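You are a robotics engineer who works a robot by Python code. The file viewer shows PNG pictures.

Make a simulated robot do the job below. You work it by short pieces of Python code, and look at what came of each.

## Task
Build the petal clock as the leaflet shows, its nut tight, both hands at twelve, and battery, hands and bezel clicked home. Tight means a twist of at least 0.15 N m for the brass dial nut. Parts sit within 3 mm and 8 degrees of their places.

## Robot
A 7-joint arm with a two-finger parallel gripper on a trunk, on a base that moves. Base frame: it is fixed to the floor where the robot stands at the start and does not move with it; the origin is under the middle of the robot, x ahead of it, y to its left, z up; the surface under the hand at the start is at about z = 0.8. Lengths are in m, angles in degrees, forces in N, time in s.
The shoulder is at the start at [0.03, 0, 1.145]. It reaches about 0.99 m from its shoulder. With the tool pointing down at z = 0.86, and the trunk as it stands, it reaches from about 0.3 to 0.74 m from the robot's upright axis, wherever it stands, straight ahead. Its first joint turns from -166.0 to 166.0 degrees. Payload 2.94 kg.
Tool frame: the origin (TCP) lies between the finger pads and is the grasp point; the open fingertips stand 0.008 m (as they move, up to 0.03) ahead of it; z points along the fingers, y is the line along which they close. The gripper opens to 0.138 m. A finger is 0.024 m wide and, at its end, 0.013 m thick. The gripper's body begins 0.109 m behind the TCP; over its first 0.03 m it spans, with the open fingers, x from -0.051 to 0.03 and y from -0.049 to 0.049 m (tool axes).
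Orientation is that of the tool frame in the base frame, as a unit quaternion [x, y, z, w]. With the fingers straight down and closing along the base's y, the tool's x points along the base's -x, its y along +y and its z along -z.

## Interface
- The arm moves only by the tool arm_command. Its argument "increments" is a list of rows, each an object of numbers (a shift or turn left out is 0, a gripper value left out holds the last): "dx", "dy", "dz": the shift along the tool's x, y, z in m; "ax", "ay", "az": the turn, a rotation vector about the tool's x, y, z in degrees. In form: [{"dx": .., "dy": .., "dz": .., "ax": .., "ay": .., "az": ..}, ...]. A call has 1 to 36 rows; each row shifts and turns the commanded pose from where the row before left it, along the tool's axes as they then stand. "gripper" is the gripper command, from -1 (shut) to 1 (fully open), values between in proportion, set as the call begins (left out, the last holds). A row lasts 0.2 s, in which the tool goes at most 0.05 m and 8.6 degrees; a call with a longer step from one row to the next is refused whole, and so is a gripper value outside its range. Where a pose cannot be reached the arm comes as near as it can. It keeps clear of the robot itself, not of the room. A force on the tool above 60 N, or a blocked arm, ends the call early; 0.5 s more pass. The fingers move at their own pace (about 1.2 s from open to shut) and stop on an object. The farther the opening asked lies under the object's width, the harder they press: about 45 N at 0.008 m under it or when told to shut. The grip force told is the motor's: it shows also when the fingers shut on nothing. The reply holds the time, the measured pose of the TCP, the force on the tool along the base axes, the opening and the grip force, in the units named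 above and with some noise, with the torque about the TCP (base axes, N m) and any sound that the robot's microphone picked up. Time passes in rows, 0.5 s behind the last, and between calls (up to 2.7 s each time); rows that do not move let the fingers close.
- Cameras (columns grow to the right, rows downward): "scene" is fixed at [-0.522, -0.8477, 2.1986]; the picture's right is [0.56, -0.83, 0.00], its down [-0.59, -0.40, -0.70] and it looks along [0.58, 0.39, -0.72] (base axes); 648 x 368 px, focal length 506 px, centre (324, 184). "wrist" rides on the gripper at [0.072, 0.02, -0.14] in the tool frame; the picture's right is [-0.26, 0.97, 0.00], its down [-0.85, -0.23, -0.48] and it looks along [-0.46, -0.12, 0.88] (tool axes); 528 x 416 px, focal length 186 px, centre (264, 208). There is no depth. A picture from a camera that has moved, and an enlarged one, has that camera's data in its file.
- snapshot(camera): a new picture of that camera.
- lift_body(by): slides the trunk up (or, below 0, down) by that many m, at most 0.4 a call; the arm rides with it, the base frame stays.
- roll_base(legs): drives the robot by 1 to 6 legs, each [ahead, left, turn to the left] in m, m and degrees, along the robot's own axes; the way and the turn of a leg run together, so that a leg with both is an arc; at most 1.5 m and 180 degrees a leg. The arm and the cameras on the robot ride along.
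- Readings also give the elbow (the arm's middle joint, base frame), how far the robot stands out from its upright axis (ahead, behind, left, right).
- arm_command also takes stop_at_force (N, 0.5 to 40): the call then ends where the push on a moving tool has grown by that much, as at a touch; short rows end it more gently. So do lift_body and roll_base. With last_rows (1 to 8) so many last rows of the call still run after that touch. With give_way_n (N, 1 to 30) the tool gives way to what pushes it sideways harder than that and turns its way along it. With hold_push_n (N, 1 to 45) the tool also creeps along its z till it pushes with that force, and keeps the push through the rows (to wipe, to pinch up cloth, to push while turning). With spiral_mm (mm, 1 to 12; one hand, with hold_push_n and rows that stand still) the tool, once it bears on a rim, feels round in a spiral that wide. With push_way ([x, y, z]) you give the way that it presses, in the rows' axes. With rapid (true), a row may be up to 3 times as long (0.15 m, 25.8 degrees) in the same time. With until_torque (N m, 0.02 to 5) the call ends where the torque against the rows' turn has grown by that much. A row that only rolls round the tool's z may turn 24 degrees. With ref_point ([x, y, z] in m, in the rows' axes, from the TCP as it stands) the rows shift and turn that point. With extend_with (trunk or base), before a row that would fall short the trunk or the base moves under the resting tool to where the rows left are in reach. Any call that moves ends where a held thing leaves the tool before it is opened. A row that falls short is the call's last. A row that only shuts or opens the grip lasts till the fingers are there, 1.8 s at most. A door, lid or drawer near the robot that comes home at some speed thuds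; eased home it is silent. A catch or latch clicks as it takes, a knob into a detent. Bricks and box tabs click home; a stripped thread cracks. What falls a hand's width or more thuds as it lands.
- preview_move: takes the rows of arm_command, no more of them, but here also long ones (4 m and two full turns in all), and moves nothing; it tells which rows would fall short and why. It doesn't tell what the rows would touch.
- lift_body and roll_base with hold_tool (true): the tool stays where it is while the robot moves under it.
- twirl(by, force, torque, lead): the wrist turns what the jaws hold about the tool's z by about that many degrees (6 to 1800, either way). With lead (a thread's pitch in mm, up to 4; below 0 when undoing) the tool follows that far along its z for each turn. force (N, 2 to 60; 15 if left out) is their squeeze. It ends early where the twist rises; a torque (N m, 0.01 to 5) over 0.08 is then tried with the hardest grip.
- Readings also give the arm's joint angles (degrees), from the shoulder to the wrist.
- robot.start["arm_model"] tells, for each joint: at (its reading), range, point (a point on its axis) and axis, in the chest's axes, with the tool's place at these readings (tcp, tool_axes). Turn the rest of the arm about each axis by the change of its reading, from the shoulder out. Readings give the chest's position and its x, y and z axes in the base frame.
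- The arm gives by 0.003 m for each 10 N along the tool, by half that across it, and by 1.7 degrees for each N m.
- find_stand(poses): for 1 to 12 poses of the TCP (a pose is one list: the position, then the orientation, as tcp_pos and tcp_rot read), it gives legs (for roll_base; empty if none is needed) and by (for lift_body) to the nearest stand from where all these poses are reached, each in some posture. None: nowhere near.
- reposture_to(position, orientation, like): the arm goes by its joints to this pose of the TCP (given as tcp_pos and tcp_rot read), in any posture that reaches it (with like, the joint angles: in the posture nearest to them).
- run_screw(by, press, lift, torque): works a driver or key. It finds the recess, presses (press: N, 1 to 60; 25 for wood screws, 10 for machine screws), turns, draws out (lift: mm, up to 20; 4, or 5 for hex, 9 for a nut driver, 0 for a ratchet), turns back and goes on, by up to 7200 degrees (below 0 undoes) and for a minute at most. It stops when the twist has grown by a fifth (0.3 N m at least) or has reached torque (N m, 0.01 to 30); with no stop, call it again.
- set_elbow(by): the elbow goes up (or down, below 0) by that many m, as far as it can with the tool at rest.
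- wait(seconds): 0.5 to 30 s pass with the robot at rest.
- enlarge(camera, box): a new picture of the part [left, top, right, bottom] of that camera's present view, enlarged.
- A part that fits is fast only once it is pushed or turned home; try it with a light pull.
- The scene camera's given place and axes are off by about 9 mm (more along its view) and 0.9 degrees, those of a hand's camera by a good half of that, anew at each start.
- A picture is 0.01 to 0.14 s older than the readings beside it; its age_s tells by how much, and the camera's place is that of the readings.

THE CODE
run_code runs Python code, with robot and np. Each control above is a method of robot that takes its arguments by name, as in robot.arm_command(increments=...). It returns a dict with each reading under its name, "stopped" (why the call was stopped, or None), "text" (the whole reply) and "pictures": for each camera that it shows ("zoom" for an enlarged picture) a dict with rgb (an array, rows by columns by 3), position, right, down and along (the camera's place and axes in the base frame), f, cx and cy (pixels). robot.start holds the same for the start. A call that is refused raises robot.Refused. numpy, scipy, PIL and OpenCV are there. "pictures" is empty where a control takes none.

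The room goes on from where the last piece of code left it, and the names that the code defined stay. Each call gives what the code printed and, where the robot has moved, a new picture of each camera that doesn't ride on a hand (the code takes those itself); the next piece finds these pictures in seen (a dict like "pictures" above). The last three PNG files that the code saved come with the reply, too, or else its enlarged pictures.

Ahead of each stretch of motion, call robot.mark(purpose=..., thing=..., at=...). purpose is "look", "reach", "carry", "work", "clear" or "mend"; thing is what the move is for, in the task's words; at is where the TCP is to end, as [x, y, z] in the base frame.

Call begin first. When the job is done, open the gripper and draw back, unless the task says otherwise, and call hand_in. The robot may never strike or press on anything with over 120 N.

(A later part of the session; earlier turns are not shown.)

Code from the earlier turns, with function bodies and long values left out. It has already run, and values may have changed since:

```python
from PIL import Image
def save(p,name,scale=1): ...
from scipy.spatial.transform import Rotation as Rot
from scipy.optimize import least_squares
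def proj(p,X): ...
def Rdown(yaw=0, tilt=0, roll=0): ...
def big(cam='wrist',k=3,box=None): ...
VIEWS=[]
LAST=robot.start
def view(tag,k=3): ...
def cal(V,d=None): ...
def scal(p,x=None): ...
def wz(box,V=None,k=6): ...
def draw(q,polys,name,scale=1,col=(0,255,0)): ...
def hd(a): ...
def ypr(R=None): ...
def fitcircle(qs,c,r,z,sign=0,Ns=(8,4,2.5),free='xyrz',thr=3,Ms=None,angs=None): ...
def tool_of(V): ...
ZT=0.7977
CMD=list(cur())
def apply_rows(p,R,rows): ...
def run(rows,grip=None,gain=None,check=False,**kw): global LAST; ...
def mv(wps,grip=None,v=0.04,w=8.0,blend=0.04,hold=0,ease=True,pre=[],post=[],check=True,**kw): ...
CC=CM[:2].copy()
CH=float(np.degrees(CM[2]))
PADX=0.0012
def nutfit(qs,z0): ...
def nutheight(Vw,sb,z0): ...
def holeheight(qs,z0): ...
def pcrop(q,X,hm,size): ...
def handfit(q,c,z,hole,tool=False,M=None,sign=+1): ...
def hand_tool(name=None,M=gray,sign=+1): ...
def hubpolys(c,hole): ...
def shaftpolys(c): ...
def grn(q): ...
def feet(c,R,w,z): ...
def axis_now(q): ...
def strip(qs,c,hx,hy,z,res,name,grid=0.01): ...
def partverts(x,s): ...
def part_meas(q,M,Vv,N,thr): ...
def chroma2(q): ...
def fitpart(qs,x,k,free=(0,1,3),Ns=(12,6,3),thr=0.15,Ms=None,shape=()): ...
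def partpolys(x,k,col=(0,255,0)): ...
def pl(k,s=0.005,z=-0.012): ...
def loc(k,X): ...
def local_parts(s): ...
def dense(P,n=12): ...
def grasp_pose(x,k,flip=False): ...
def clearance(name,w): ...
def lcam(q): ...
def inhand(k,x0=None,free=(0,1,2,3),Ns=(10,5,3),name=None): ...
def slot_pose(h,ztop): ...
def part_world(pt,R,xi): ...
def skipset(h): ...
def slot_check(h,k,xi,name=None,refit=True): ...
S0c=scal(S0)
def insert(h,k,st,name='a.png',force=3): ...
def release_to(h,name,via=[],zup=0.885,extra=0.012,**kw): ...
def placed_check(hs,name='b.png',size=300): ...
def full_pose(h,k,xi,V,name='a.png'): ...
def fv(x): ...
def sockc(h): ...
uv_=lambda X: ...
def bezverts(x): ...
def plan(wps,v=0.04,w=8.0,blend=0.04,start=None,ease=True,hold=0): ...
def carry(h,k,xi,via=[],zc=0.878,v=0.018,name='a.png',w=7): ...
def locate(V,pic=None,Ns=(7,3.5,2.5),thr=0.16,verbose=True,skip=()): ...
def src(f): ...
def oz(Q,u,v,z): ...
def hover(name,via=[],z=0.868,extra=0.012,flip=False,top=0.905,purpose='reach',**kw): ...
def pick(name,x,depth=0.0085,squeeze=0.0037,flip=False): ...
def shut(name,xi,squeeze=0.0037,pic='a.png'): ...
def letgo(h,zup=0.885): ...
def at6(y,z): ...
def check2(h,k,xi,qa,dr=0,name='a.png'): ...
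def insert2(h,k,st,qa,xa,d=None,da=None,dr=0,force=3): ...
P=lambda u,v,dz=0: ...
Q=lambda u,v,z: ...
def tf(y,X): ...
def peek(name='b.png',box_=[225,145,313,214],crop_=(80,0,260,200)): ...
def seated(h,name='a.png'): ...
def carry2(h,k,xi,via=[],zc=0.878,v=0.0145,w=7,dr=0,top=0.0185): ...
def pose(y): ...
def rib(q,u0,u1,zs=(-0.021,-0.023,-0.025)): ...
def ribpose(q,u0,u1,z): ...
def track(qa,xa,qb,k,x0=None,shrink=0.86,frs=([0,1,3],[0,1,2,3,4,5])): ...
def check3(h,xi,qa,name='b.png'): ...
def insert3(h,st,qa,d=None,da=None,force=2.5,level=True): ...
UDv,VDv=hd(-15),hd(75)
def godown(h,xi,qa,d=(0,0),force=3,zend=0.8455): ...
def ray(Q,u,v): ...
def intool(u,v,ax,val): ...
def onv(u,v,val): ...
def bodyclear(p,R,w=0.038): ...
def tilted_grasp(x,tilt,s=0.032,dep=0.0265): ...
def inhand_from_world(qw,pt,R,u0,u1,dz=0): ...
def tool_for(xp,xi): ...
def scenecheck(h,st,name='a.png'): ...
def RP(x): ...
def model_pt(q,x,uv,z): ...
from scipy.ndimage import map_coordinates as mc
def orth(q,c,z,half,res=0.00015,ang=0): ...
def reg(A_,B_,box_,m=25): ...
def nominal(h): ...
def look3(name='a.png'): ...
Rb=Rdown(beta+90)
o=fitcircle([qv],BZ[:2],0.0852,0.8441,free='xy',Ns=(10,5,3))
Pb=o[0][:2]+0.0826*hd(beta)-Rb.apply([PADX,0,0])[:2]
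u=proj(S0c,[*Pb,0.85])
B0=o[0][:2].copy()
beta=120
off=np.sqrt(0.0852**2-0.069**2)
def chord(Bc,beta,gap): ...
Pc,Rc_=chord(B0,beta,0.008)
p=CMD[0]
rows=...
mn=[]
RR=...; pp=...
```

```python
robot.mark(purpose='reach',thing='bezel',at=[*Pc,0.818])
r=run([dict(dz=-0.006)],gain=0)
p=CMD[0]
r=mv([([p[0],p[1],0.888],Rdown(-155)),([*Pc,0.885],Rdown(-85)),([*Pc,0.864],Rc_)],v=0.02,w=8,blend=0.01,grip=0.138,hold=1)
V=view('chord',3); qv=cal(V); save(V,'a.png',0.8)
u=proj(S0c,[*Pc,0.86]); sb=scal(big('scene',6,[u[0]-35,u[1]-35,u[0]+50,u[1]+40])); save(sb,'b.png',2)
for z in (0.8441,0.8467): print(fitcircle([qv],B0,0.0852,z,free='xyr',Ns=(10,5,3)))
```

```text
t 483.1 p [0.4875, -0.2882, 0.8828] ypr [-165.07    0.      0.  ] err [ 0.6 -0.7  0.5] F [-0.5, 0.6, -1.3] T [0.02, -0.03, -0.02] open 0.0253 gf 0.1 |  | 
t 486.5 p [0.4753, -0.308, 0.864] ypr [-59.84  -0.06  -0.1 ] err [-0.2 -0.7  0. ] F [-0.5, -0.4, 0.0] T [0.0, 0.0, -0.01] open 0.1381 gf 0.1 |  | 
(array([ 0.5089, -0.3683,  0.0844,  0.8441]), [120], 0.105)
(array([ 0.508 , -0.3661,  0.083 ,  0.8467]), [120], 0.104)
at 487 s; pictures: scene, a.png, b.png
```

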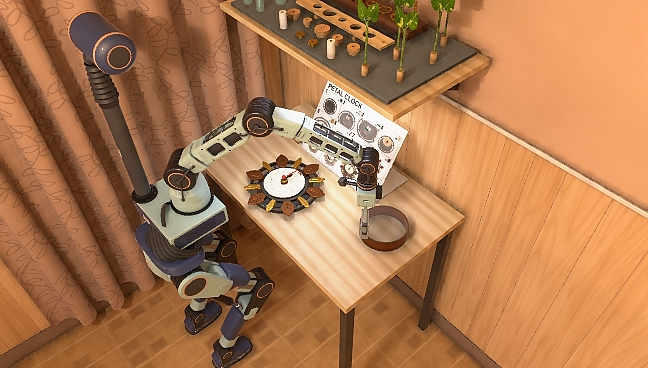

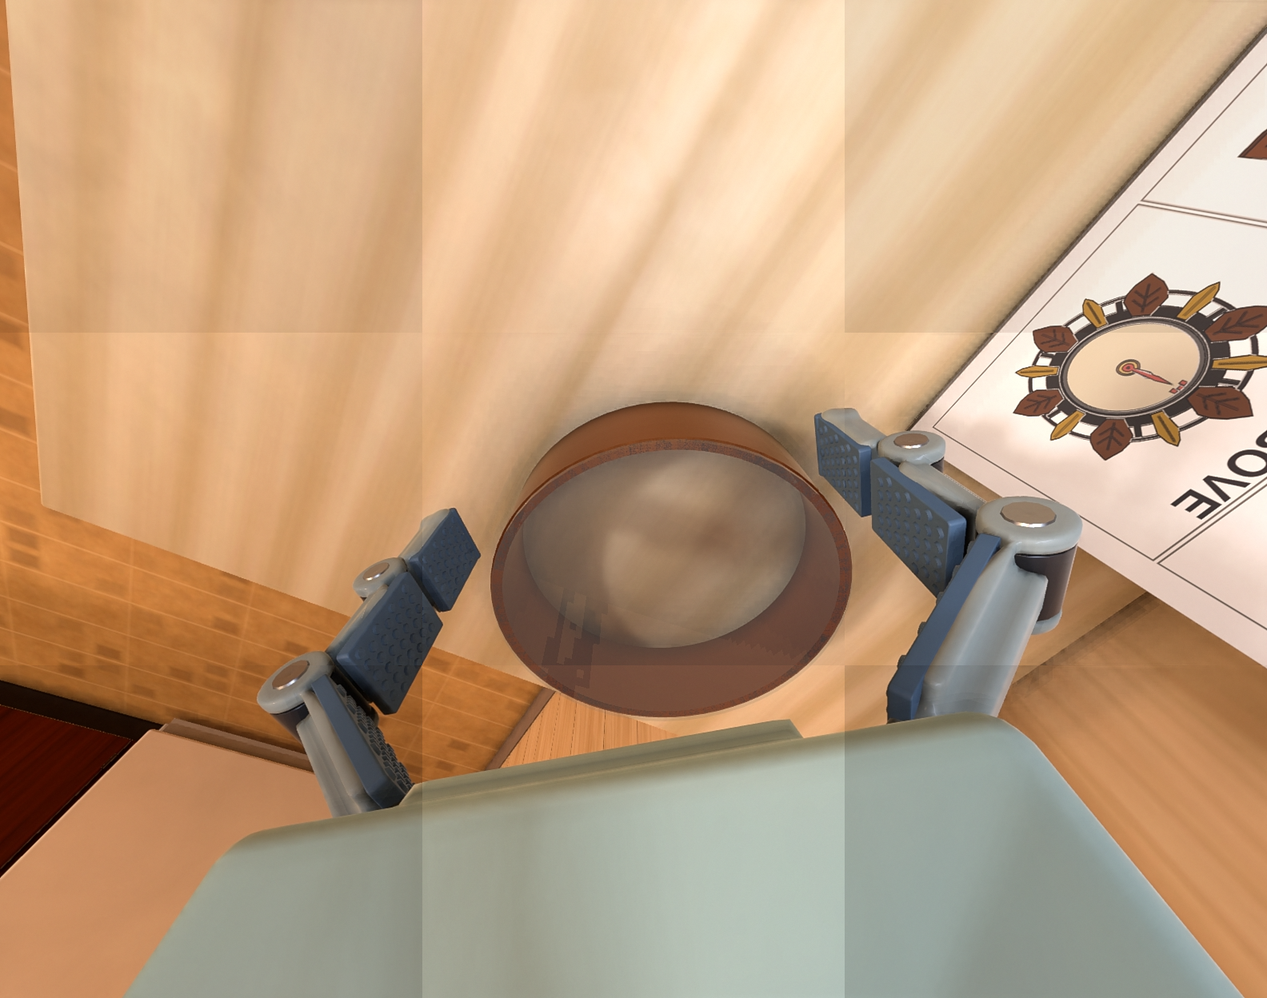

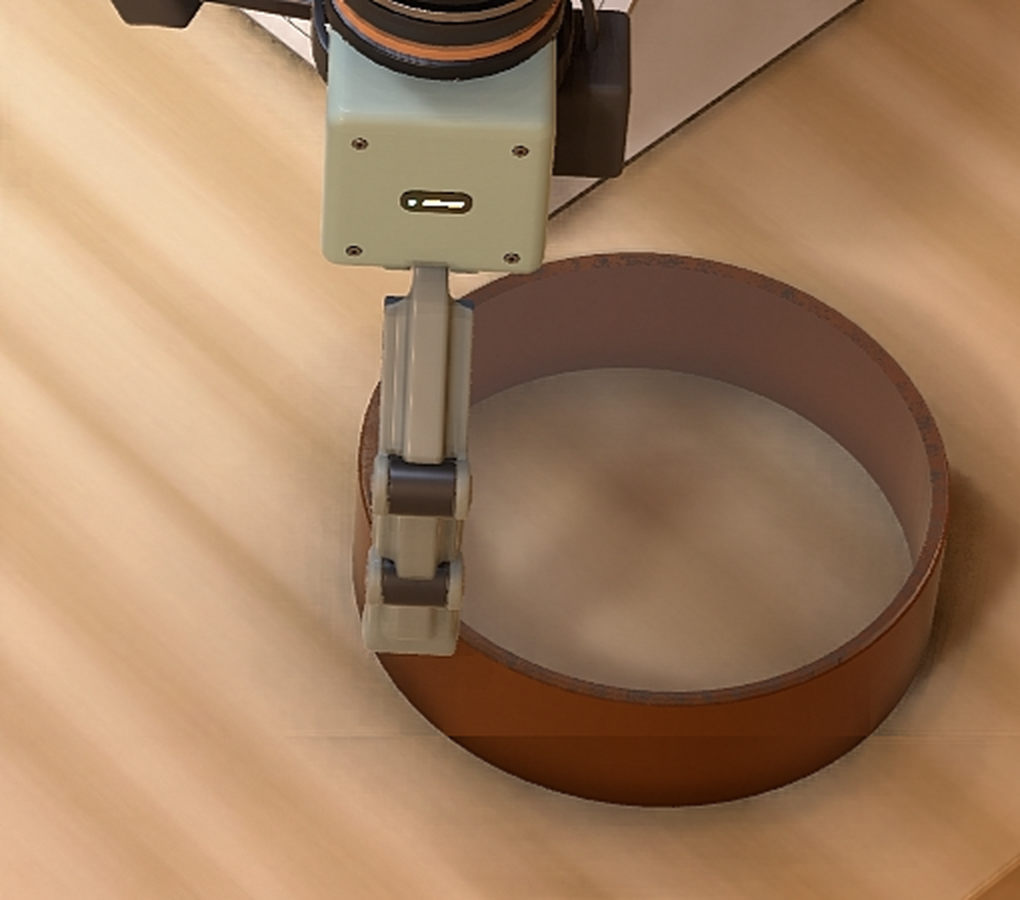

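```python
Vb=[v for v in VIEWS if v['tag']=='over bezel'][-1]
o2=fitcircle([qv,cal(Vb),sb],B0,0.0848,0.8441,free='xyrz',Ns=(5,3)); print(o2)
ob=fitcircle([qv],o2[0][:2],0.085,ZT,free='xyr',Ns=(5,3),angs=np.arange(75,165,2.0)); print(ob)
o1=fitcircle([qv],B0,0.0848,o2[0][3],free='xyr',Ns=(5,3)); B1=o1[0][:2]; print(o1)
Pc,_=chord(B1,beta,0.008); P1,_=chord(B1,beta,0.0005)
r=mv([([*Pc,0.85],Rc_),([*Pc,0.822],Rc_),([*(Pc+P1)/2,0.8175],Rc_),([*P1,0.8175],Rc_)],v=0.005,blend=0.003,ease=False,stop_at_force=4,hold=1)
V=view('chord2',3); qv=cal(V); save(wz([190,130,370,310],k=5),'a.png')
o1=fitcircle([qv],B1,0.0848,o2[0][3],free='xyr',Ns=(8,5,3)); pt,R=tool_of(V); print(o1,'centre in tool',R.inv().apply(np.r_[o1[0][:2],pt[2]]-pt)*1000)
```

```text
(array([ 0.5098, -0.3678,  0.0848,  0.8437]), [117, 110, 89], 0.451)
(array([ 0.5089, -0.3682,  0.0849,  0.7977]), [45], 0.031)
(array([ 0.5089, -0.3684,  0.0849,  0.8437]), [118], 0.088)
t 489.4 p [0.4788, -0.3136, 0.8184] ypr [-60.1    0.06   0.1 ] err [0.5 1.7 0.9] F [2.2, 0.6, 0.7] T [0.04, -0.03, 0.04] open 0.1381 gf 0.5 |  | 
(array([ 0.5098, -0.3668,  0.0848,  0.8437]), [87], 0.203) centre in tool [-61.6234   0.3783  -0.061 ]
at 489 s; pictures: scene, a.png
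```

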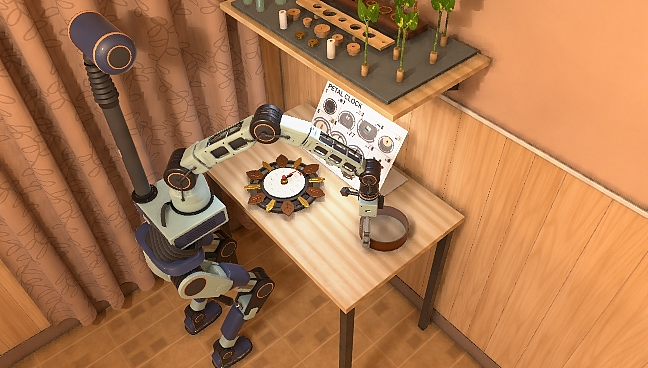

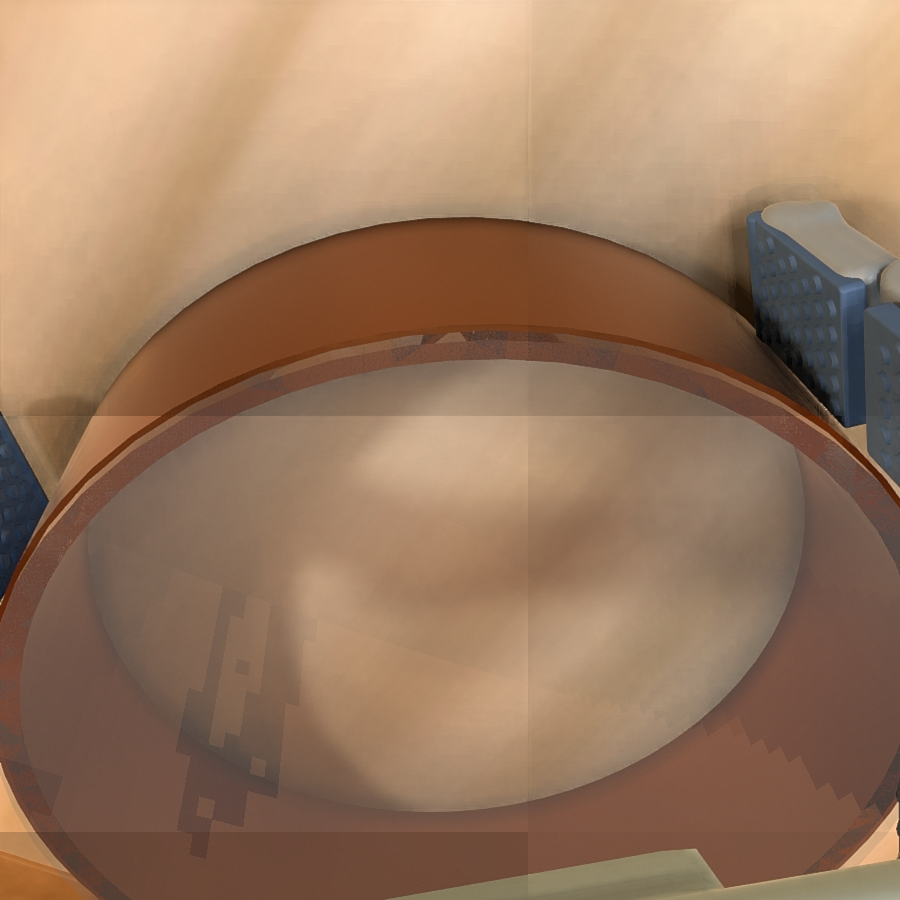

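```python
def bezin(name=None,r0=0.0848,x0=None):
    V=view('bz',3); VIEWS.pop(); ql=lcam(V); c=np.array([0.0616,0]) if x0 is None else x0[:2]; z=(0.8437-0.8184) if x0 is None else x0[3]
    o=fitcircle([ql],c,r0,z,free='xyz',Ns=(10,5,3)); print('bezel top in hand mm',np.round(o[0]*1000,2),o[1:])
    if name: draw(ql,[np.array([np.r_[o[0][:2]+r0*hd(a),o[0][3]] for a in range(0,360,5)])],name,0.8)
    return o[0],ql
r=run([dict(dx=-0.0008),dict(dx=-0.0008),dict(dx=0.0),dict(dx=0.0)],gain=0)
b0,_=bezin()
r=run([dict(dx=0.0)]*4,grip=0.128,gain=0)
b1,ql=bezin('a.png')
```

```text
t 490.2 p [0.4792, -0.3168, 0.8178] ypr [-60.    -0.04   0.16] err [-0.  -0.6  0. ] F [0.2, 1.7, 0.8] T [-0.01, 0.0, 0.1] open 0.1381 gf 0.1 |  | mean force: [0.23, 1.37, 0.08]
bezel top in hand mm [61.15 -0.19 84.8  25.11] ([94], 0.173)
t 491.6 p [0.478, -0.3176, 0.8174] ypr [-60.    -0.04   0.16] err [-1.2 -1.4 -0.4] F [-0.5, 0.8, 0.9] T [-0.01, 0.01, 0.0] open 0.128 gf 0.7 |  | mean force: [-0.76, 1.23, 1.36]
bezel top in hand mm [62.07  0.43 84.8  25.17] ([38], 0.316)
at 492 s; pictures: scene, a.png
```

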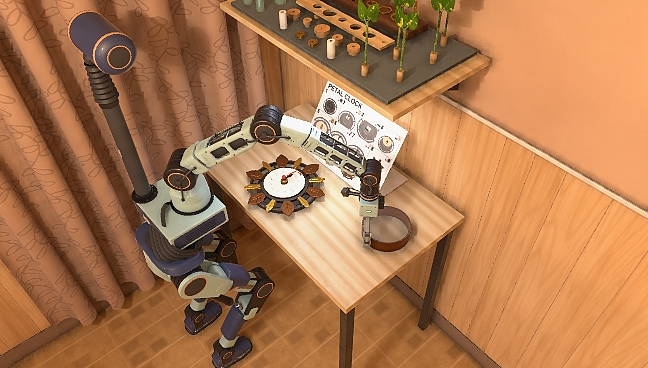

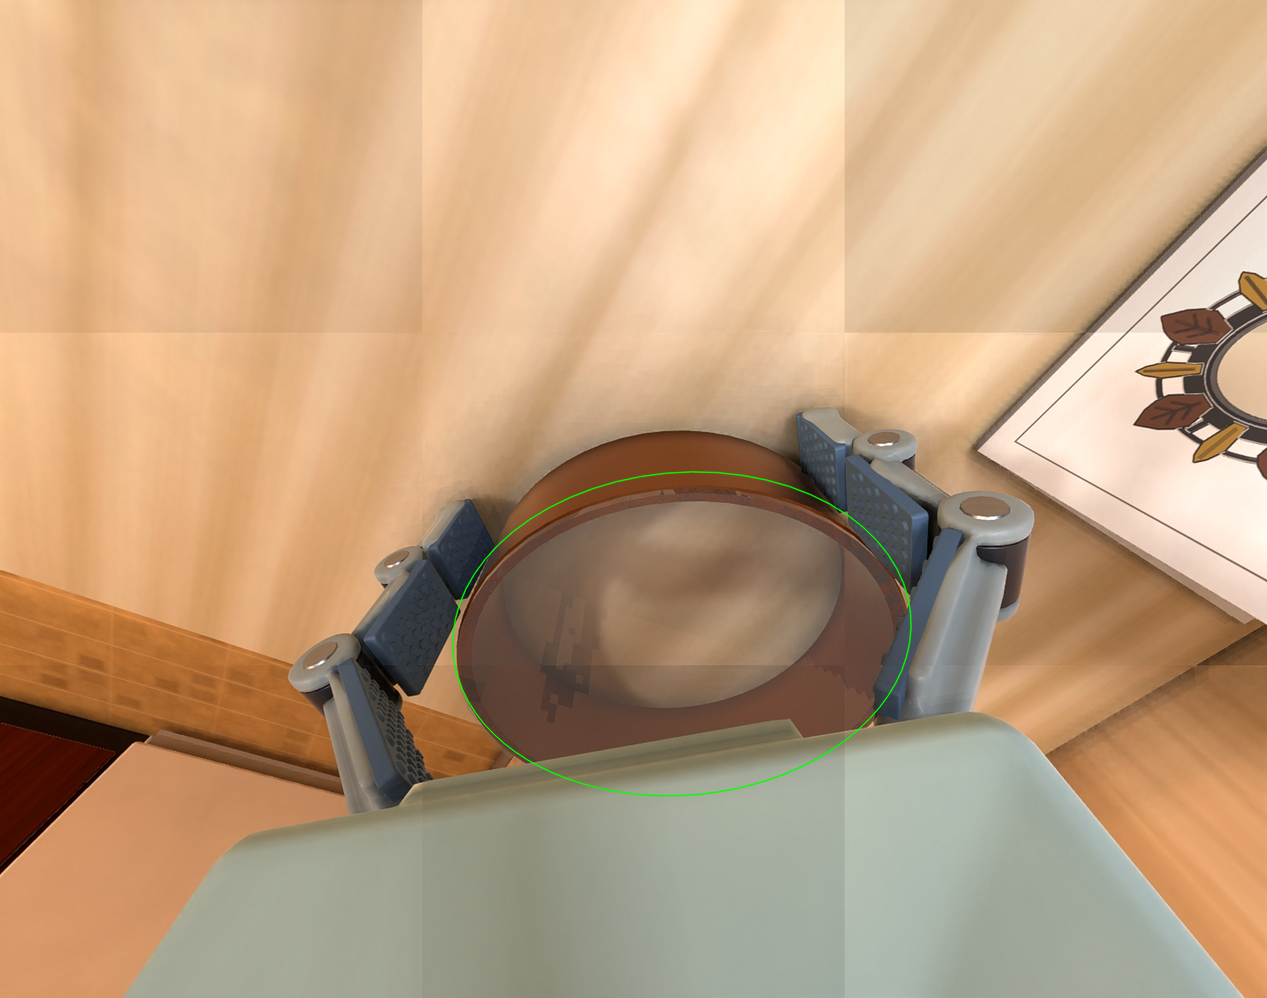

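```python
AM=robot.start['arm_model']; 
for k,v in AM.items(): print(k,np.round(np.array(v,float),4).tolist())
print(LAST['text']); print([k for k in LAST])
print(robot.start['text'][:1500])
```

```text
at [18.36, -6.11, -7.85, 122.65, -0.93, 63.41, -25.75]
range [[-164.0, 164.0], [-84.0, 118.0], [-147.0, 147.0], [2.0, 147.0], [-164.0, 164.0], [-115.0, 115.0], [-172.0, 172.0]]
point [[0.03, 0.0, -0.14], [0.03, 0.0, 0.0], [0.0191, 0.0036, 0.1074], [0.0241, -0.003, 0.3616], [0.1279, -0.0536, 0.342], [0.3196, -0.1461, 0.2354], [0.3196, -0.1461, 0.1654]]
axis [[0.0, 0.0, -1.0], [0.315, 0.9491, 0.0], [-0.101, 0.0335, 0.9943], [0.4409, 0.8974, 0.0145], [0.8054, -0.3885, -0.4477], [0.4345, 0.9007, 0.0001], [0.0, 0.0001, -1.0]]
slides [0.0, 0.0, 0.0, 0.0, 0.0, 0.0, 0.0]
tcp [0.3196, -0.1461, -0.0366]
tool_axes [[-1.0, 0.0, 0.0], [0.0, 1.0, 0.0001], [0.0, 0.0001, -1.0]]
t: 491.6
tcp_pos: [0.478, -0.3176, 0.8174]
tcp_rot: [0.5, 0.866, 0.001, 0.001]
ft_force: [-0.5, 0.8, 0.9]
mean force: [-0.76, 1.23, 1.36]
torque: [-0.01, 0.01, 0.0]
opening: 0.128
gripper_force: 0.7
joint angles: [45.8, 50.5, -4.0, 72.3, 3.7, 57.3, -4.1]
elbow: [0.3382, -0.0363, 1.2489]
joints allow a turn about the tool's z of: [200.0, -200.0]
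trunk travel left (down, up): [-0.268, 0.186]
robot x, y, heading: [0.1571, 0.2292, -13.6]
stands out: [0.507, 0.283, 0.283, 0.521]
chest position: [0.1607, 0.2296, 1.0474]
chest axes: [[0.9712, -0.2384, 0.0001], [0.2384, 0.9712, -0.0001], [0.0, 0.0001, 1.0]]
['stopped', 'text', 't', 'tcp_pos', 'tcp_rot', 'ft_force', 'mean force', 'torque', 'opening', 'gripper_force', 'joint angles', 'elbow', "joints allow a turn about the tool's z of", 'trunk travel left (down, up)', 'robot x, y, heading', 'stands out', 'chest position', 'chest axes', 'pictures']
t: 0.0
tcp_pos: [0.3198, -0.146, 1.1078]
tcp_rot: [0.001, 1.0, 0.0, 0.0]
ft_force: [-0.8, -0.3, -0.4]
torque: [0.01, 0.03, -0.04]
opening: 0.138
gripper_force: 0.1
joint angles: [18.4, -6.1, -7.9, 122.7, -0.9, 63.4, -25.7]
elbow: [0.0244, -0.0021, 1.5033]
trunk travel left (down, up): [-0.365, 0.088]
robot x, y, heading: [-0.0003, -0.0018, -0.1]
stands out: [0.371, 0.283, 0.283, 0.283]
chest position: [-0.0008, 0.0003, 1.1457]
chest axes: [[1.0, 0.0, 0.0], [0.0, 1.0, 0.0], [0.0, 0.0, 1.0]]
at 492 s; pictures: none, as the robot has not moved
```

```python
AT=np.array(AM['at']); RG=np.array(AM['range']); PT=np.array(AM['point']); AX=np.array(AM['axis']); AX/=np.linalg.norm(AX,axis=1,keepdims=True); TC=np.array(AM['tcp']); TA=Rot.from_matrix(np.array(AM['tool_axes']).T)
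def chest(r=None):
    r=r or LAST; return np.array(r['chest position']),Rot.from_matrix(np.array(r['chest axes']).T)
def fk(qj,ch=None):
    cp,cR=ch or chest(); R=Rot.identity(); t=np.zeros(3); pts=[]
    for i in range(7):
        pts.append(R.apply(PT[i])+t); Ri=Rot.from_rotvec(AX[i]*np.radians(qj[i]-AT[i])); t=t+R.apply(PT[i]-Ri.apply(PT[i])); R=R*Ri
    return cR.apply(R.apply(TC)+t)+cp,cR*R*TA,cR.apply(np.array(pts))+cp
pp,RR,pts=fk(LAST['joint angles']); print(pp,LAST['tcp_pos'],ypr(RR),pts[3])
def ik(p,R,q0,ch=None,wq=1e-4):
    def f(qj):
        a,b,_=fk(qj,ch); return np.r_[(a-p)*10,(b*R.inv()).as_rotvec()*2,(qj-q0)*wq]
    s=least_squares(f,np.clip(q0,RG[:,0]+1,RG[:,1]-1),bounds=(RG[:,0],RG[:,1])); return s.x,np.linalg.norm(s.fun[:6])
def Rside(head,tilt=0,up=1):
    z=np.r_[np.cos(np.radians(tilt))*hd(head),-np.sin(np.radians(tilt))]; x=np.r_[hd(head-90*up)*(-1),0]; y=np.cross(z,x); return Rot.from_matrix(np.c_[x,y,z])
print(Rside(0).as_matrix())
def uv2(u,v): return u*UDv+v*VDv
def iks(p,R,ch=None,n=25):
    rng=np.random.default_rng(0); out=[]
    for i in range(n):
        q0=np.array(LAST['joint angles'])+rng.normal(0,1,7)*[40,20,50,20,80,50,80]; qj,e=ik(p,R,np.clip(q0,RG[:,0]+2,RG[:,1]-2),ch,1e-5)
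        if e<0.005:
            pts=fk(qj,ch)[2]; out.append((round(float(np.minimum(qj-RG[:,0],RG[:,1]-qj).min())),np.round(qj).tolist(),np.round(pts[3],2).tolist()))
    return sorted(out,reverse=True)
for vv,head in ((-0.2,-15),(-0.2,5)):
    Bc=uv2(0.337,vv); p=np.r_[Bc-(0.071+0.031)*hd(head),0.822]
    print('pick',vv,head,p)
    for s in iks(p,Rside(head),n=12)[:4]: print('  ',s)
for head in (20,45,72):
    p=np.r_[CC-(0.071+0.031)*hd(head),0.875]; print('place',head,p)
    for s in iks(p,Rside(head,10),n=12)[:4]: print('  ',s)
```

```text
[ 0.4782 -0.3178  0.8178] [0.478, -0.3176, 0.8174] [-60.0382  -0.0322   0.0306] [ 0.3393 -0.0371  1.2501]
[[0. 0. 1.]
 [1. 0. 0.]
 [0. 1. 0.]]
pick -0.2 -15 [ 0.1752 -0.254   0.822 ]
   (31, [124.0, 71.0, 17.0, 92.0, 59.0, 84.0, -67.0], [-0.06, -0.02, 1.13])
   (30, [134.0, 76.0, 31.0, 92.0, 48.0, 75.0, -60.0], [-0.1, 0.02, 1.11])
   (29, [122.0, 71.0, 14.0, 92.0, -119.0, -86.0, 112.0], [-0.05, -0.03, 1.14])
   (24, [116.0, 70.0, 7.0, 92.0, 67.0, 91.0, -71.0], [-0.03, -0.05, 1.14])
pick -0.2 5 [ 0.1721 -0.2893  0.822 ]
   (17, [134.0, 101.0, 67.0, 60.0, 1.0, 91.0, -25.0], [-0.09, 0.01, 0.97])
   (17, [119.0, 85.0, 29.0, 60.0, 39.0, 98.0, -46.0], [-0.05, -0.05, 1.05])
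   (8, [109.0, 81.0, 8.0, 60.0, 56.0, 107.0, -54.0], [-0.0, -0.08, 1.07])
   (7, [107.0, 81.0, 5.0, 60.0, -121.0, -108.0, 126.0], [0.01, -0.09, 1.07])
place 20 [0.3933 0.0184 0.875 ]
   (10, [148.0, 85.0, 63.0, 137.0, -7.0, 42.0, -22.0], [-0.14, 0.08, 1.06])
   (10, [139.0, 71.0, 54.0, 137.0, 16.0, 44.0, -46.0], [-0.11, 0.04, 1.14])
   (10, [120.0, 54.0, 34.0, 137.0, 44.0, 56.0, -74.0], [-0.01, -0.01, 1.24])
   (10, [69.0, 48.0, -16.0, 137.0, -114.0, -90.0, 82.0], [0.22, -0.06, 1.27])
place 45 [ 0.417  -0.0188  0.875 ]
   (34, [119.0, 77.0, 60.0, 113.0, 4.0, 67.0, -31.0], [-0.03, -0.06, 1.11])
   (34, [117.0, 74.0, 56.0, 113.0, 9.0, 67.0, -36.0], [-0.02, -0.06, 1.13])
   (34, [98.0, 57.0, 32.0, 113.0, 32.0, 75.0, -60.0], [0.09, -0.08, 1.22])
   (18, [61.0, 52.0, -12.0, 113.0, 54.0, 97.0, -83.0], [0.26, -0.07, 1.24])
place 72 [ 0.4577 -0.0437  0.875 ]
   (22, [93.0, 81.0, 59.0, 86.0, 0.0, 93.0, -31.0], [0.12, -0.13, 1.09])
   (22, [91.0, 77.0, 54.0, 86.0, 4.0, 93.0, -35.0], [0.13, -0.13, 1.11])
   (18, [100.0, 100.0, 82.0, 86.0, -21.0, 97.0, -10.0], [0.08, -0.12, 0.98])
   (18, [77.0, 65.0, 30.0, 86.0, 22.0, 97.0, -53.0], [0.2, -0.12, 1.17])
at 492 s; pictures: none, as the robot has not moved
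```

```python
Vs={t:[v for v in VIEWS if v['tag']==t][-1] for t in ('slot8','after7','slot6','slot1','slot3','slot5','slot9','rise3','chord','over bezel')}
qs=[cal(Vs[t]) for t in ('after7','slot6','slot5','rise3','slot8')]
print('dial top',fitcircle(qs,CC,0.0775,0.8285,sign=-1,thr=40,Ns=(8,4,2.5)))
def radial_profile(q,a,z,r0=0.07,r1=0.1):
    rs=np.arange(r0,r1,0.0001); X=np.array([[np.r_[CC+r*hd(b),z] for r in rs] for b in np.linspace(a-3,a+3,80)]).reshape(-1,3); uv=proj(q,X)-0.5; im=np.asarray(q['rgb']).astype(np.float32)
    return np.clip(np.stack([mc(im[...,k],[uv[:,1],uv[:,0]],order=1) for k in range(3)],1).reshape(80,len(rs),3)**0.7*5.3,0,255).astype(np.uint8)
rowsI=[]
for t,a in (('rise3',CH-165),('rise3',CH-105),('slot5',CH-168),('slot6',CH-195),('slot1',CH-45),('after7',CH-225)):
    I=np.array(Image.fromarray(radial_profile(cal(Vs[t]),a,0.8177)).resize((1500,120)))
    I[:12,::50]=255; I[:30,::250]=(255,0,0); rowsI.append(I)
    o_=cal(Vs[t])['position']; print(t,'camera r',round((o_[:2]-CC)@hd(a),3),'z',round(o_[2],3))
Image.fromarray(np.vstack(rowsI)).save('a.png')
qv=cal(Vs['chord'])
for u,v in ((12,100),(42,505),(200,562),(490,672)):
    X=oz(qv,u/0.8,v/0.8,ZT); print(X[:2]@UDv,X[:2]@VDv)
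```

```text
dial top (array([0.4888, 0.0539, 0.0781, 0.8284]), [77, 62, 53, 105, 67], 0.087)
rise3 camera r 0.097 z 1.067
rise3 camera r 0.105 z 1.067
slot5 camera r 0.199 z 0.991
slot6 camera r 0.198 z 0.994
slot1 camera r 0.201 z 0.991
after7 camera r 0.046 z 1.017
0.284494996008215 -0.1721575352125448
0.28358452167260173 -0.3622604784218726
0.3595408381491762 -0.3627279043348395
0.5374159762545659 -0.36878809945410124
at 492 s; pictures: a.png
```

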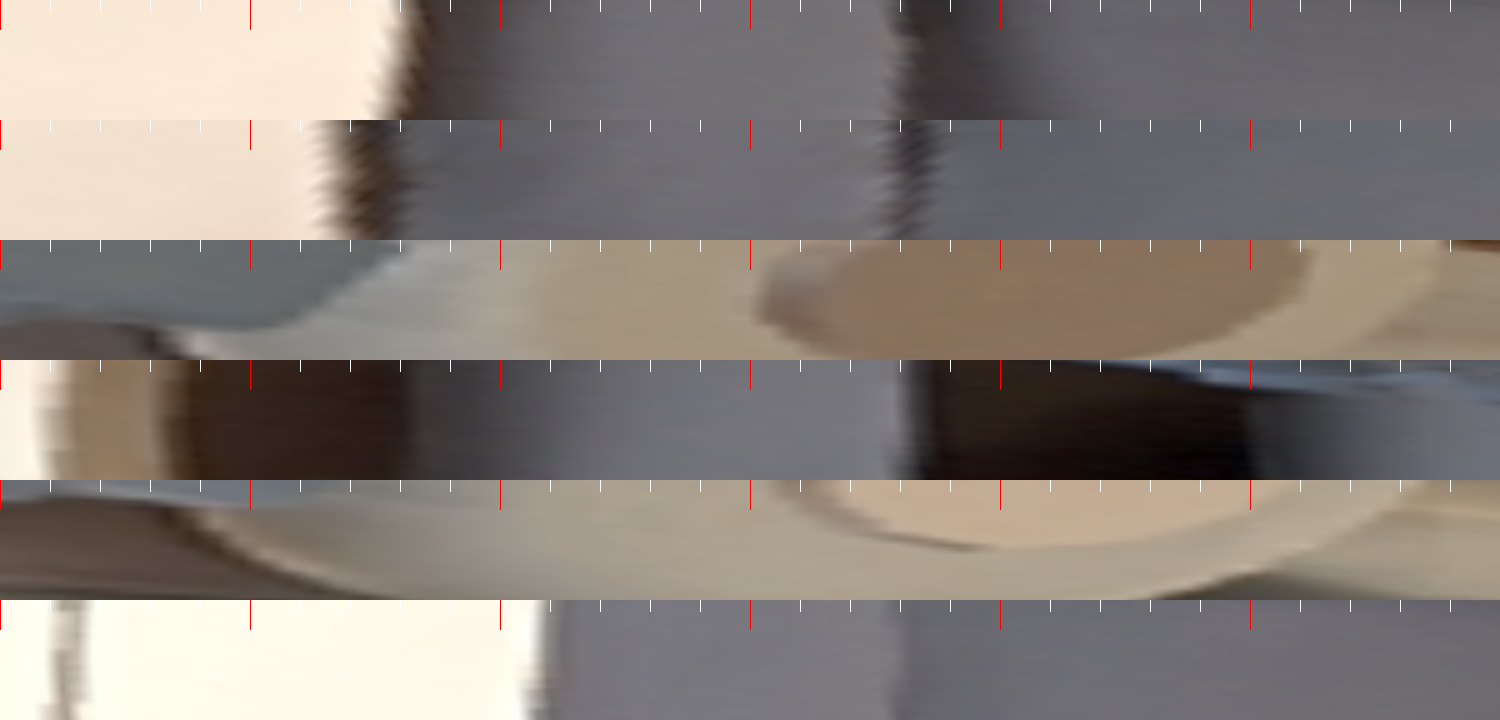

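```python
V=view('bz now',3); qv=cal(V); o1=fitcircle([qv],LAST['tcp_pos'][:2]+0.068*hd(-60),0.0849,0.8437,free='xy',Ns=(14,7,3)); print(o1); B2=o1[0][:2]
print('inner bottom',fitcircle([qv],B2,0.080,ZT,free='xyr',Ns=(6,3),angs=np.arange(-130,10,2.0)))
def fork(Bc,gap,tilt=15,z=0.826):
    R=Rdown(-15,tilt); t=np.radians(tilt); ahead=0.0132/np.cos(t)+(0.8467-z)*np.tan(t)
    return np.r_[Bc+(0.0494+ahead+gap)*UDv,z],R
pf,Rf=fork(B2,0.007); p=CMD[0]; print(pf)
wf=[(p+np.r_[0.004*hd(120),0.004],None),([*(p[:2]+0.004*hd(120)),0.87],None),([*(B2+0.03*UDv-0.012*VDv),0.874],Rdown(-25,13)),([*pf[:2],0.872],Rf),(pf,Rf)]
rows=plan(wf,0.018,7,0.01,start=tuple(CMD)); pp,RR=CMD; mn=[]; cl=[]
def bezclear(p,R,Bc,w=0.138):
    P_=np.array([(x,s*y,z) for x in np.linspace(-0.0108,0.0132,5) for s in (-1,1) for y in (w/2,w/2+0.013) for z in np.linspace(-0.05,0.008,12)]); X=R.apply(P_)+p
    return np.hypot(np.maximum(0,np.linalg.norm(X[:,:2]-Bc,axis=1)-0.085),np.maximum(0,X[:,2]-0.8467)).min()
for rw in rows:
    pp,RR=apply_rows(pp,RR,[rw]); mn.append(min(bodyclear(pp,RR,0.15).values())); cl.append(round(bezclear(pp,RR,B2)*1000))
print(len(rows),mn,cl); print(robot.preview_move(increments=rows)['text'])
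```

```text
(array([ 0.5118, -0.3755,  0.0849,  0.8437]), [65], 0.329)
inner bottom (array([ 0.5115, -0.3749,  0.0785,  0.7977]), [55], 0.035)
[ 0.5848 -0.3951  0.826 ]
15 [36, 39, 47, 47, 43, 41, 40, 42, 43, 35, 27, 23, 23, 23, 23] [6, 6, 9, 15, 15, 14, 15, 15, 16, 16, 15, 10, 7, 5, 4]
every row is in reach
at 492 s; pictures: scene, 2270_zoom.png, 2271_zoom.png, 2272_zoom.png
```

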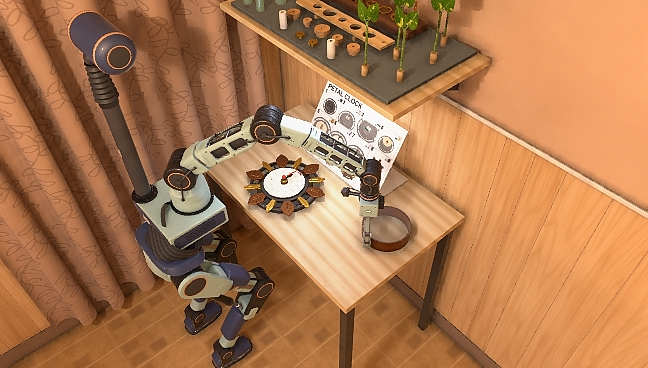

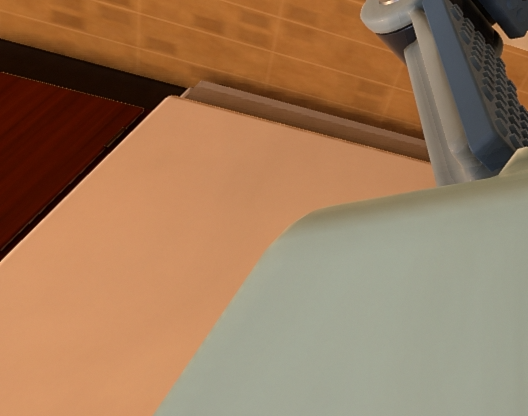

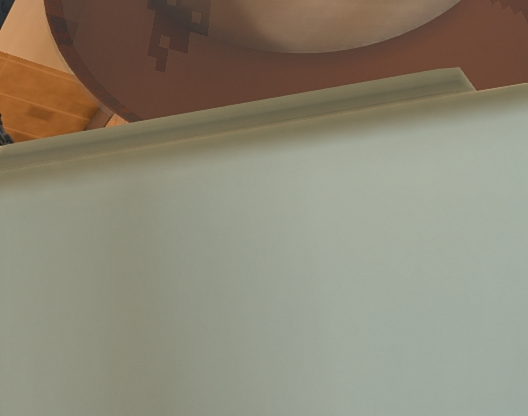

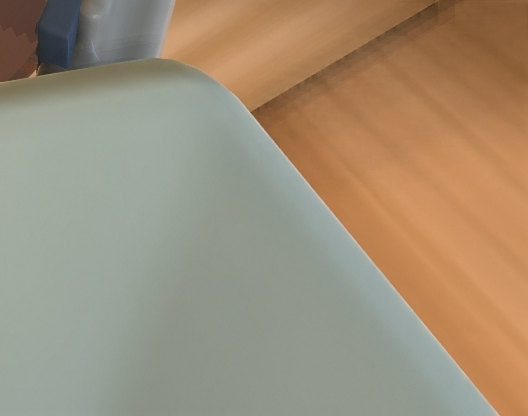

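```python
q1=cal(Vs['over bezel']); q2_=cal(Vs['chord'])
for nm,qq_ in (('over',q1),('chord',q2_)):
    t_=fitcircle([qq_],B1,0.0849,0.8437,free='xyz',Ns=(8,5,3)); print(nm,'top outer',t_)
    print('  top inner',fitcircle([qq_],t_[0][:2],0.080,t_[0][3],free='xyr',Ns=(4,3)))
    dz=t_[0][3]-0.8437
    print('  bottom inner',fitcircle([qq_],t_[0][:2],0.079,ZT+dz,free='xyr',Ns=(6,3),sign=-1,thr=8))
c=np.asarray(q1['rgb'])[170:730,760:1320]; Image.fromarray(c).resize((1400,1400),Image.LANCZOS).save('a.png')
```

```text
over top outer (array([ 0.5098, -0.3677,  0.0849,  0.8436]), [110], 0.056)
  top inner (array([ 0.5098, -0.3678,  0.0795,  0.8436]), [105], 0.071)
  bottom inner (array([ 0.5097, -0.3677,  0.0794,  0.7976]), [48], 0.037)
chord top outer (array([ 0.5092, -0.3692,  0.0849,  0.8431]), [120], 0.106)
  top inner (array([ 0.5091, -0.3687,  0.0799,  0.8431]), [117], 0.092)
  bottom inner (array([ 0.5091, -0.3688,  0.0795,  0.7971]), [58], 0.056)
at 492 s; pictures: a.png
```

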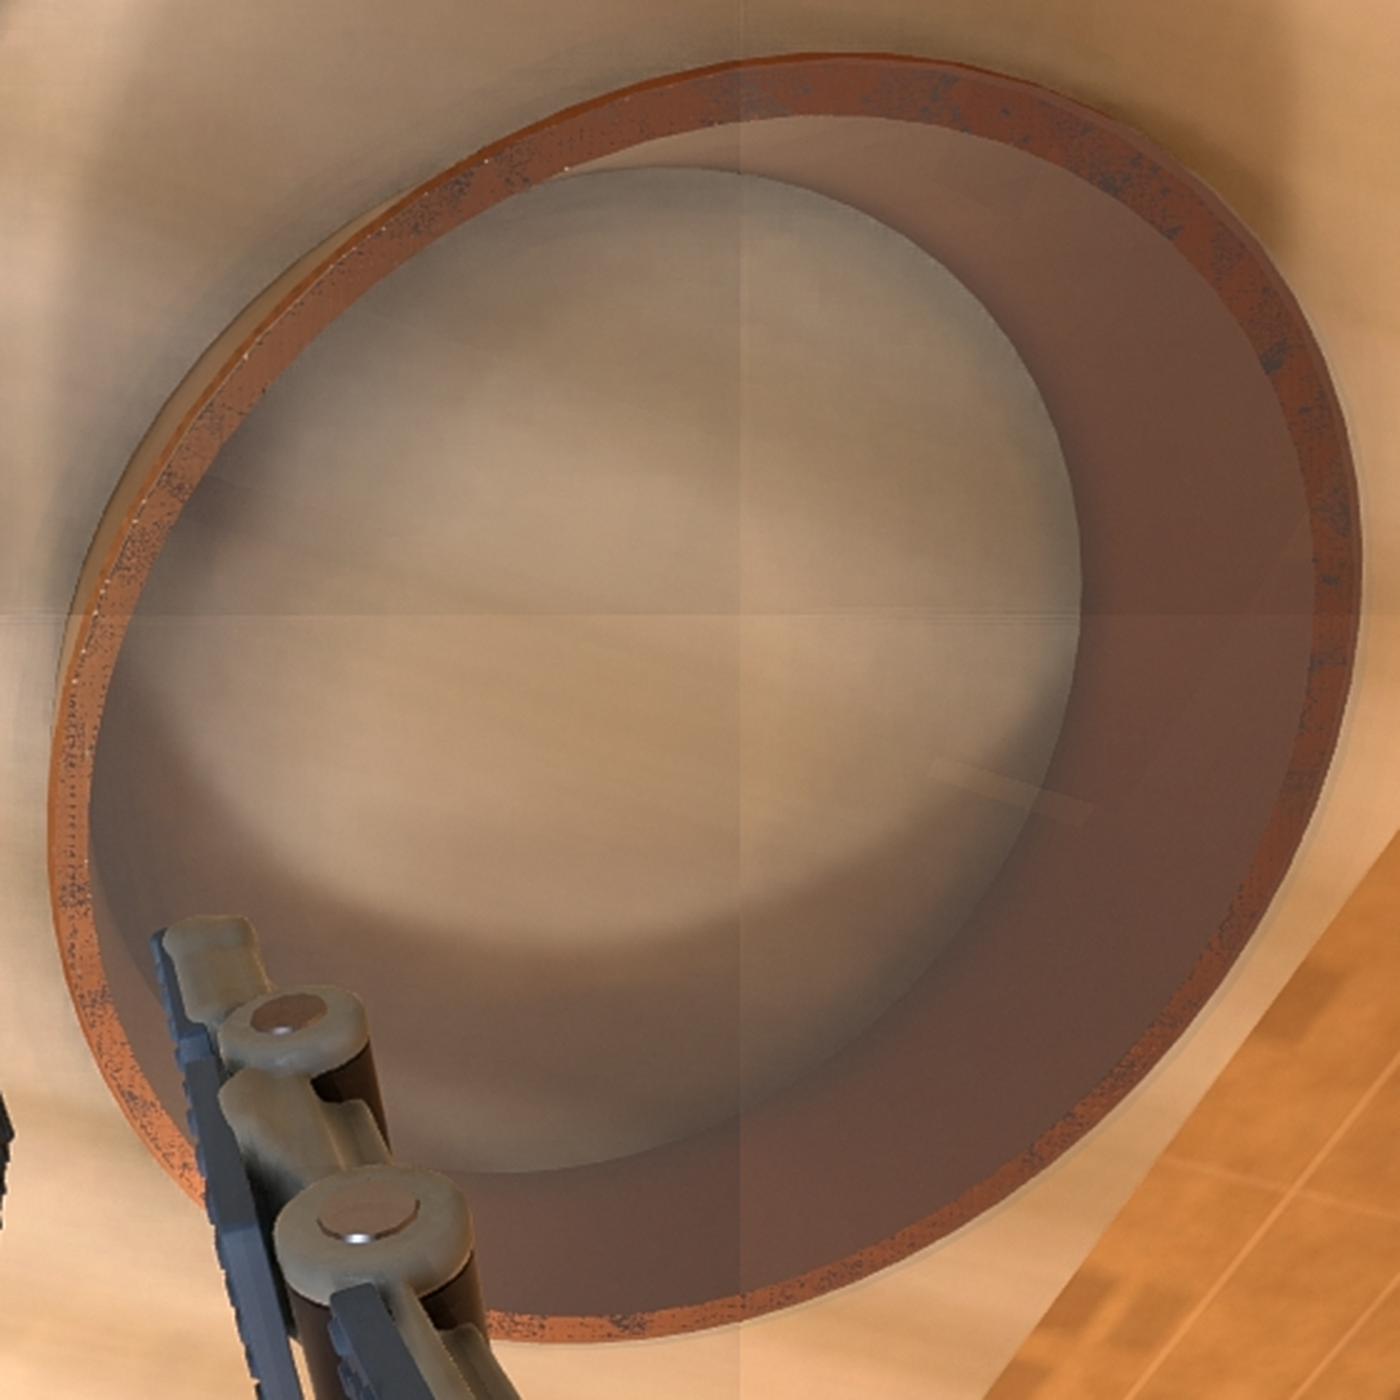

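```python
robot.mark(purpose='reach',thing='bezel',at=list(pf))
pf2,_=fork(B2,0.009)
wf=wf[:3]+[([*pf2[:2],0.872],Rf),([*pf2[:2],0.84],Rf),(pf,Rf)]
r=mv(wf,v=0.015,w=7,blend=0.008,grip=0.138,ease='soft')
V=view('fork',3); qv=cal(V); o1=fitcircle([qv],B2,0.0849,0.8437,free='xy',Ns=(14,7,3)); print(o1); B3=o1[0][:2]; pt,R=tool_of(V); print('rel u,v',(B3-pt[:2])@UDv,(B3-pt[:2])@VDv)
save(V,'a.png',0.7)
```

```text
t 495.9 p [0.585, -0.3953, 0.8259] ypr [-15.2  -15.05   0.15] err [ 0.2 -0.2 -0.1] F [-0.4, 0.2, 0.5] T [-0.03, -0.04, -0.01] open 0.1379 gf 0.1 |  | 
(array([ 0.5113, -0.375 ,  0.0849,  0.8437]), [61], 0.147)
rel u,v -0.07640573901778597 0.0005158922797743219
at 496 s; pictures: scene, a.png
```

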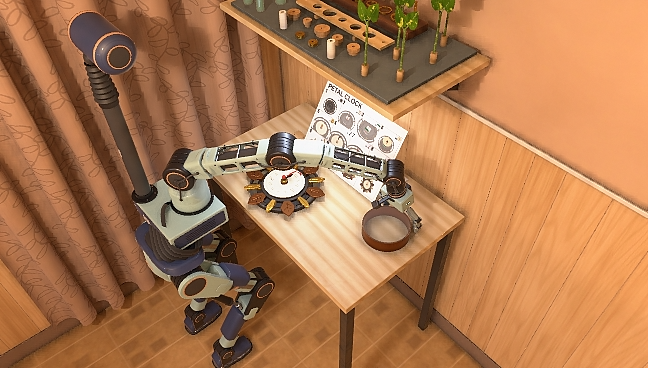

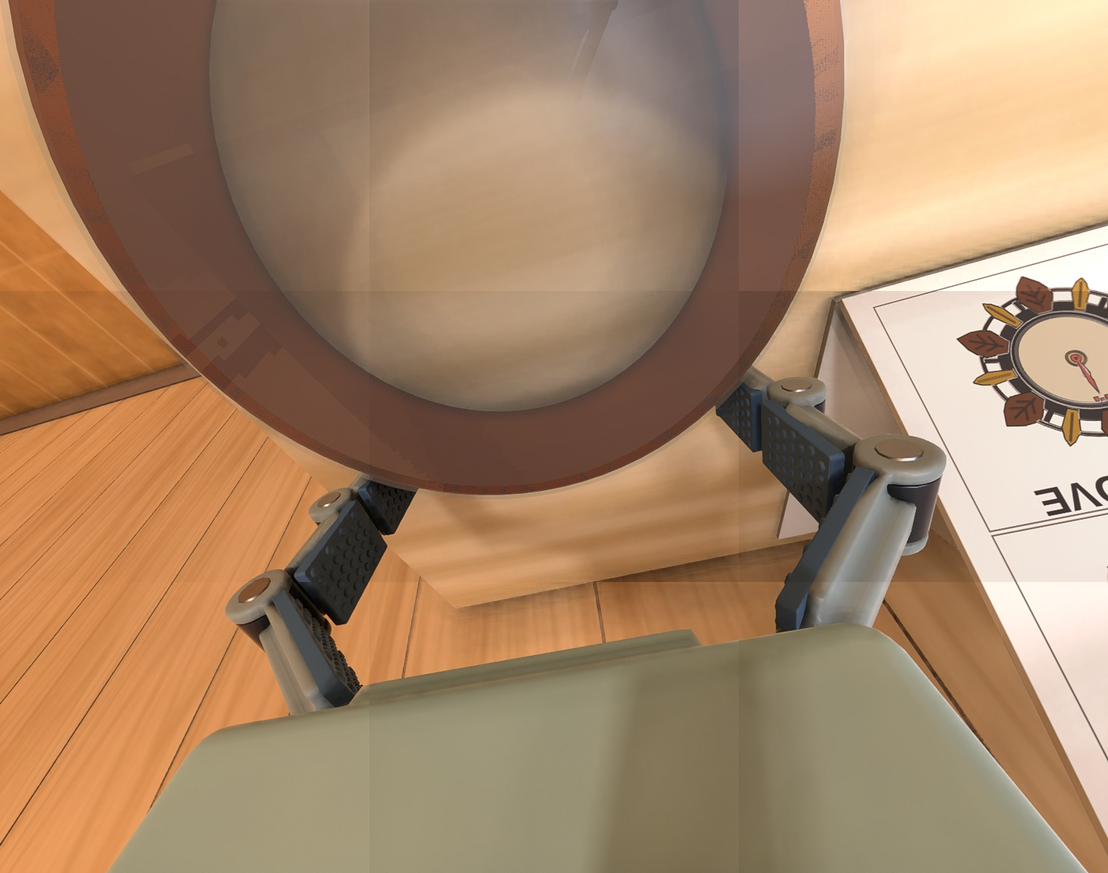

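```python
p=CMD[0]; du=(0.349+0.0686)-p[:2]@UDv; pe=p+np.r_[du*UDv,0]
robot.mark(purpose='work',thing='bezel',at=list(pe))
r=mv([(p+np.r_[-0.010*UDv,0],None)],v=0.003,ease=False,post=plan([(pe,Rf)],0.013,8,0,start=(p+np.r_[-0.010*UDv,0],CMD[1]),ease='soft',hold=1))
V=view('edge',3); qv=cal(V); pt,R=tool_of(V); o1=fitcircle([qv],pt[:2]-0.0686*UDv,0.0849,0.8437,free='xy',Ns=(14,7,3)); B4=o1[0][:2]; print(o1,'u,v',B4@UDv,B4@VDv)
save(V,'a.png',0.7)
u=proj(S0c,[*B4,0.82]); sb=scal(big('scene',6,[u[0]-45,u[1]-45,u[0]+45,u[1]+40])); 
draw(sb,[np.array([np.r_[B4+0.0849*hd(a),z] for a in range(0,360,5)]) for z in (ZT,0.8437)]+[(np.array([np.r_[uv2(0.284,v),ZT] for v in (-0.363,0)]),(255,0,255))],'b.png',2)
```

```text
t 501.7 p [0.3431, -0.3308, 0.8258] ypr [-15.18 -14.95   0.02] err [-0.7 -0.2 -0.2] F [1.7, -0.4, 1.2] T [0.01, 0.07, -0.03] open 0.1379 gf 0.0 |  | 
(array([ 0.2798, -0.3135,  0.0849,  0.8437]), [68], 0.135) u,v 0.3514211376712966 -0.23042212969694442
at 502 s; pictures: scene, a.png, b.png
```

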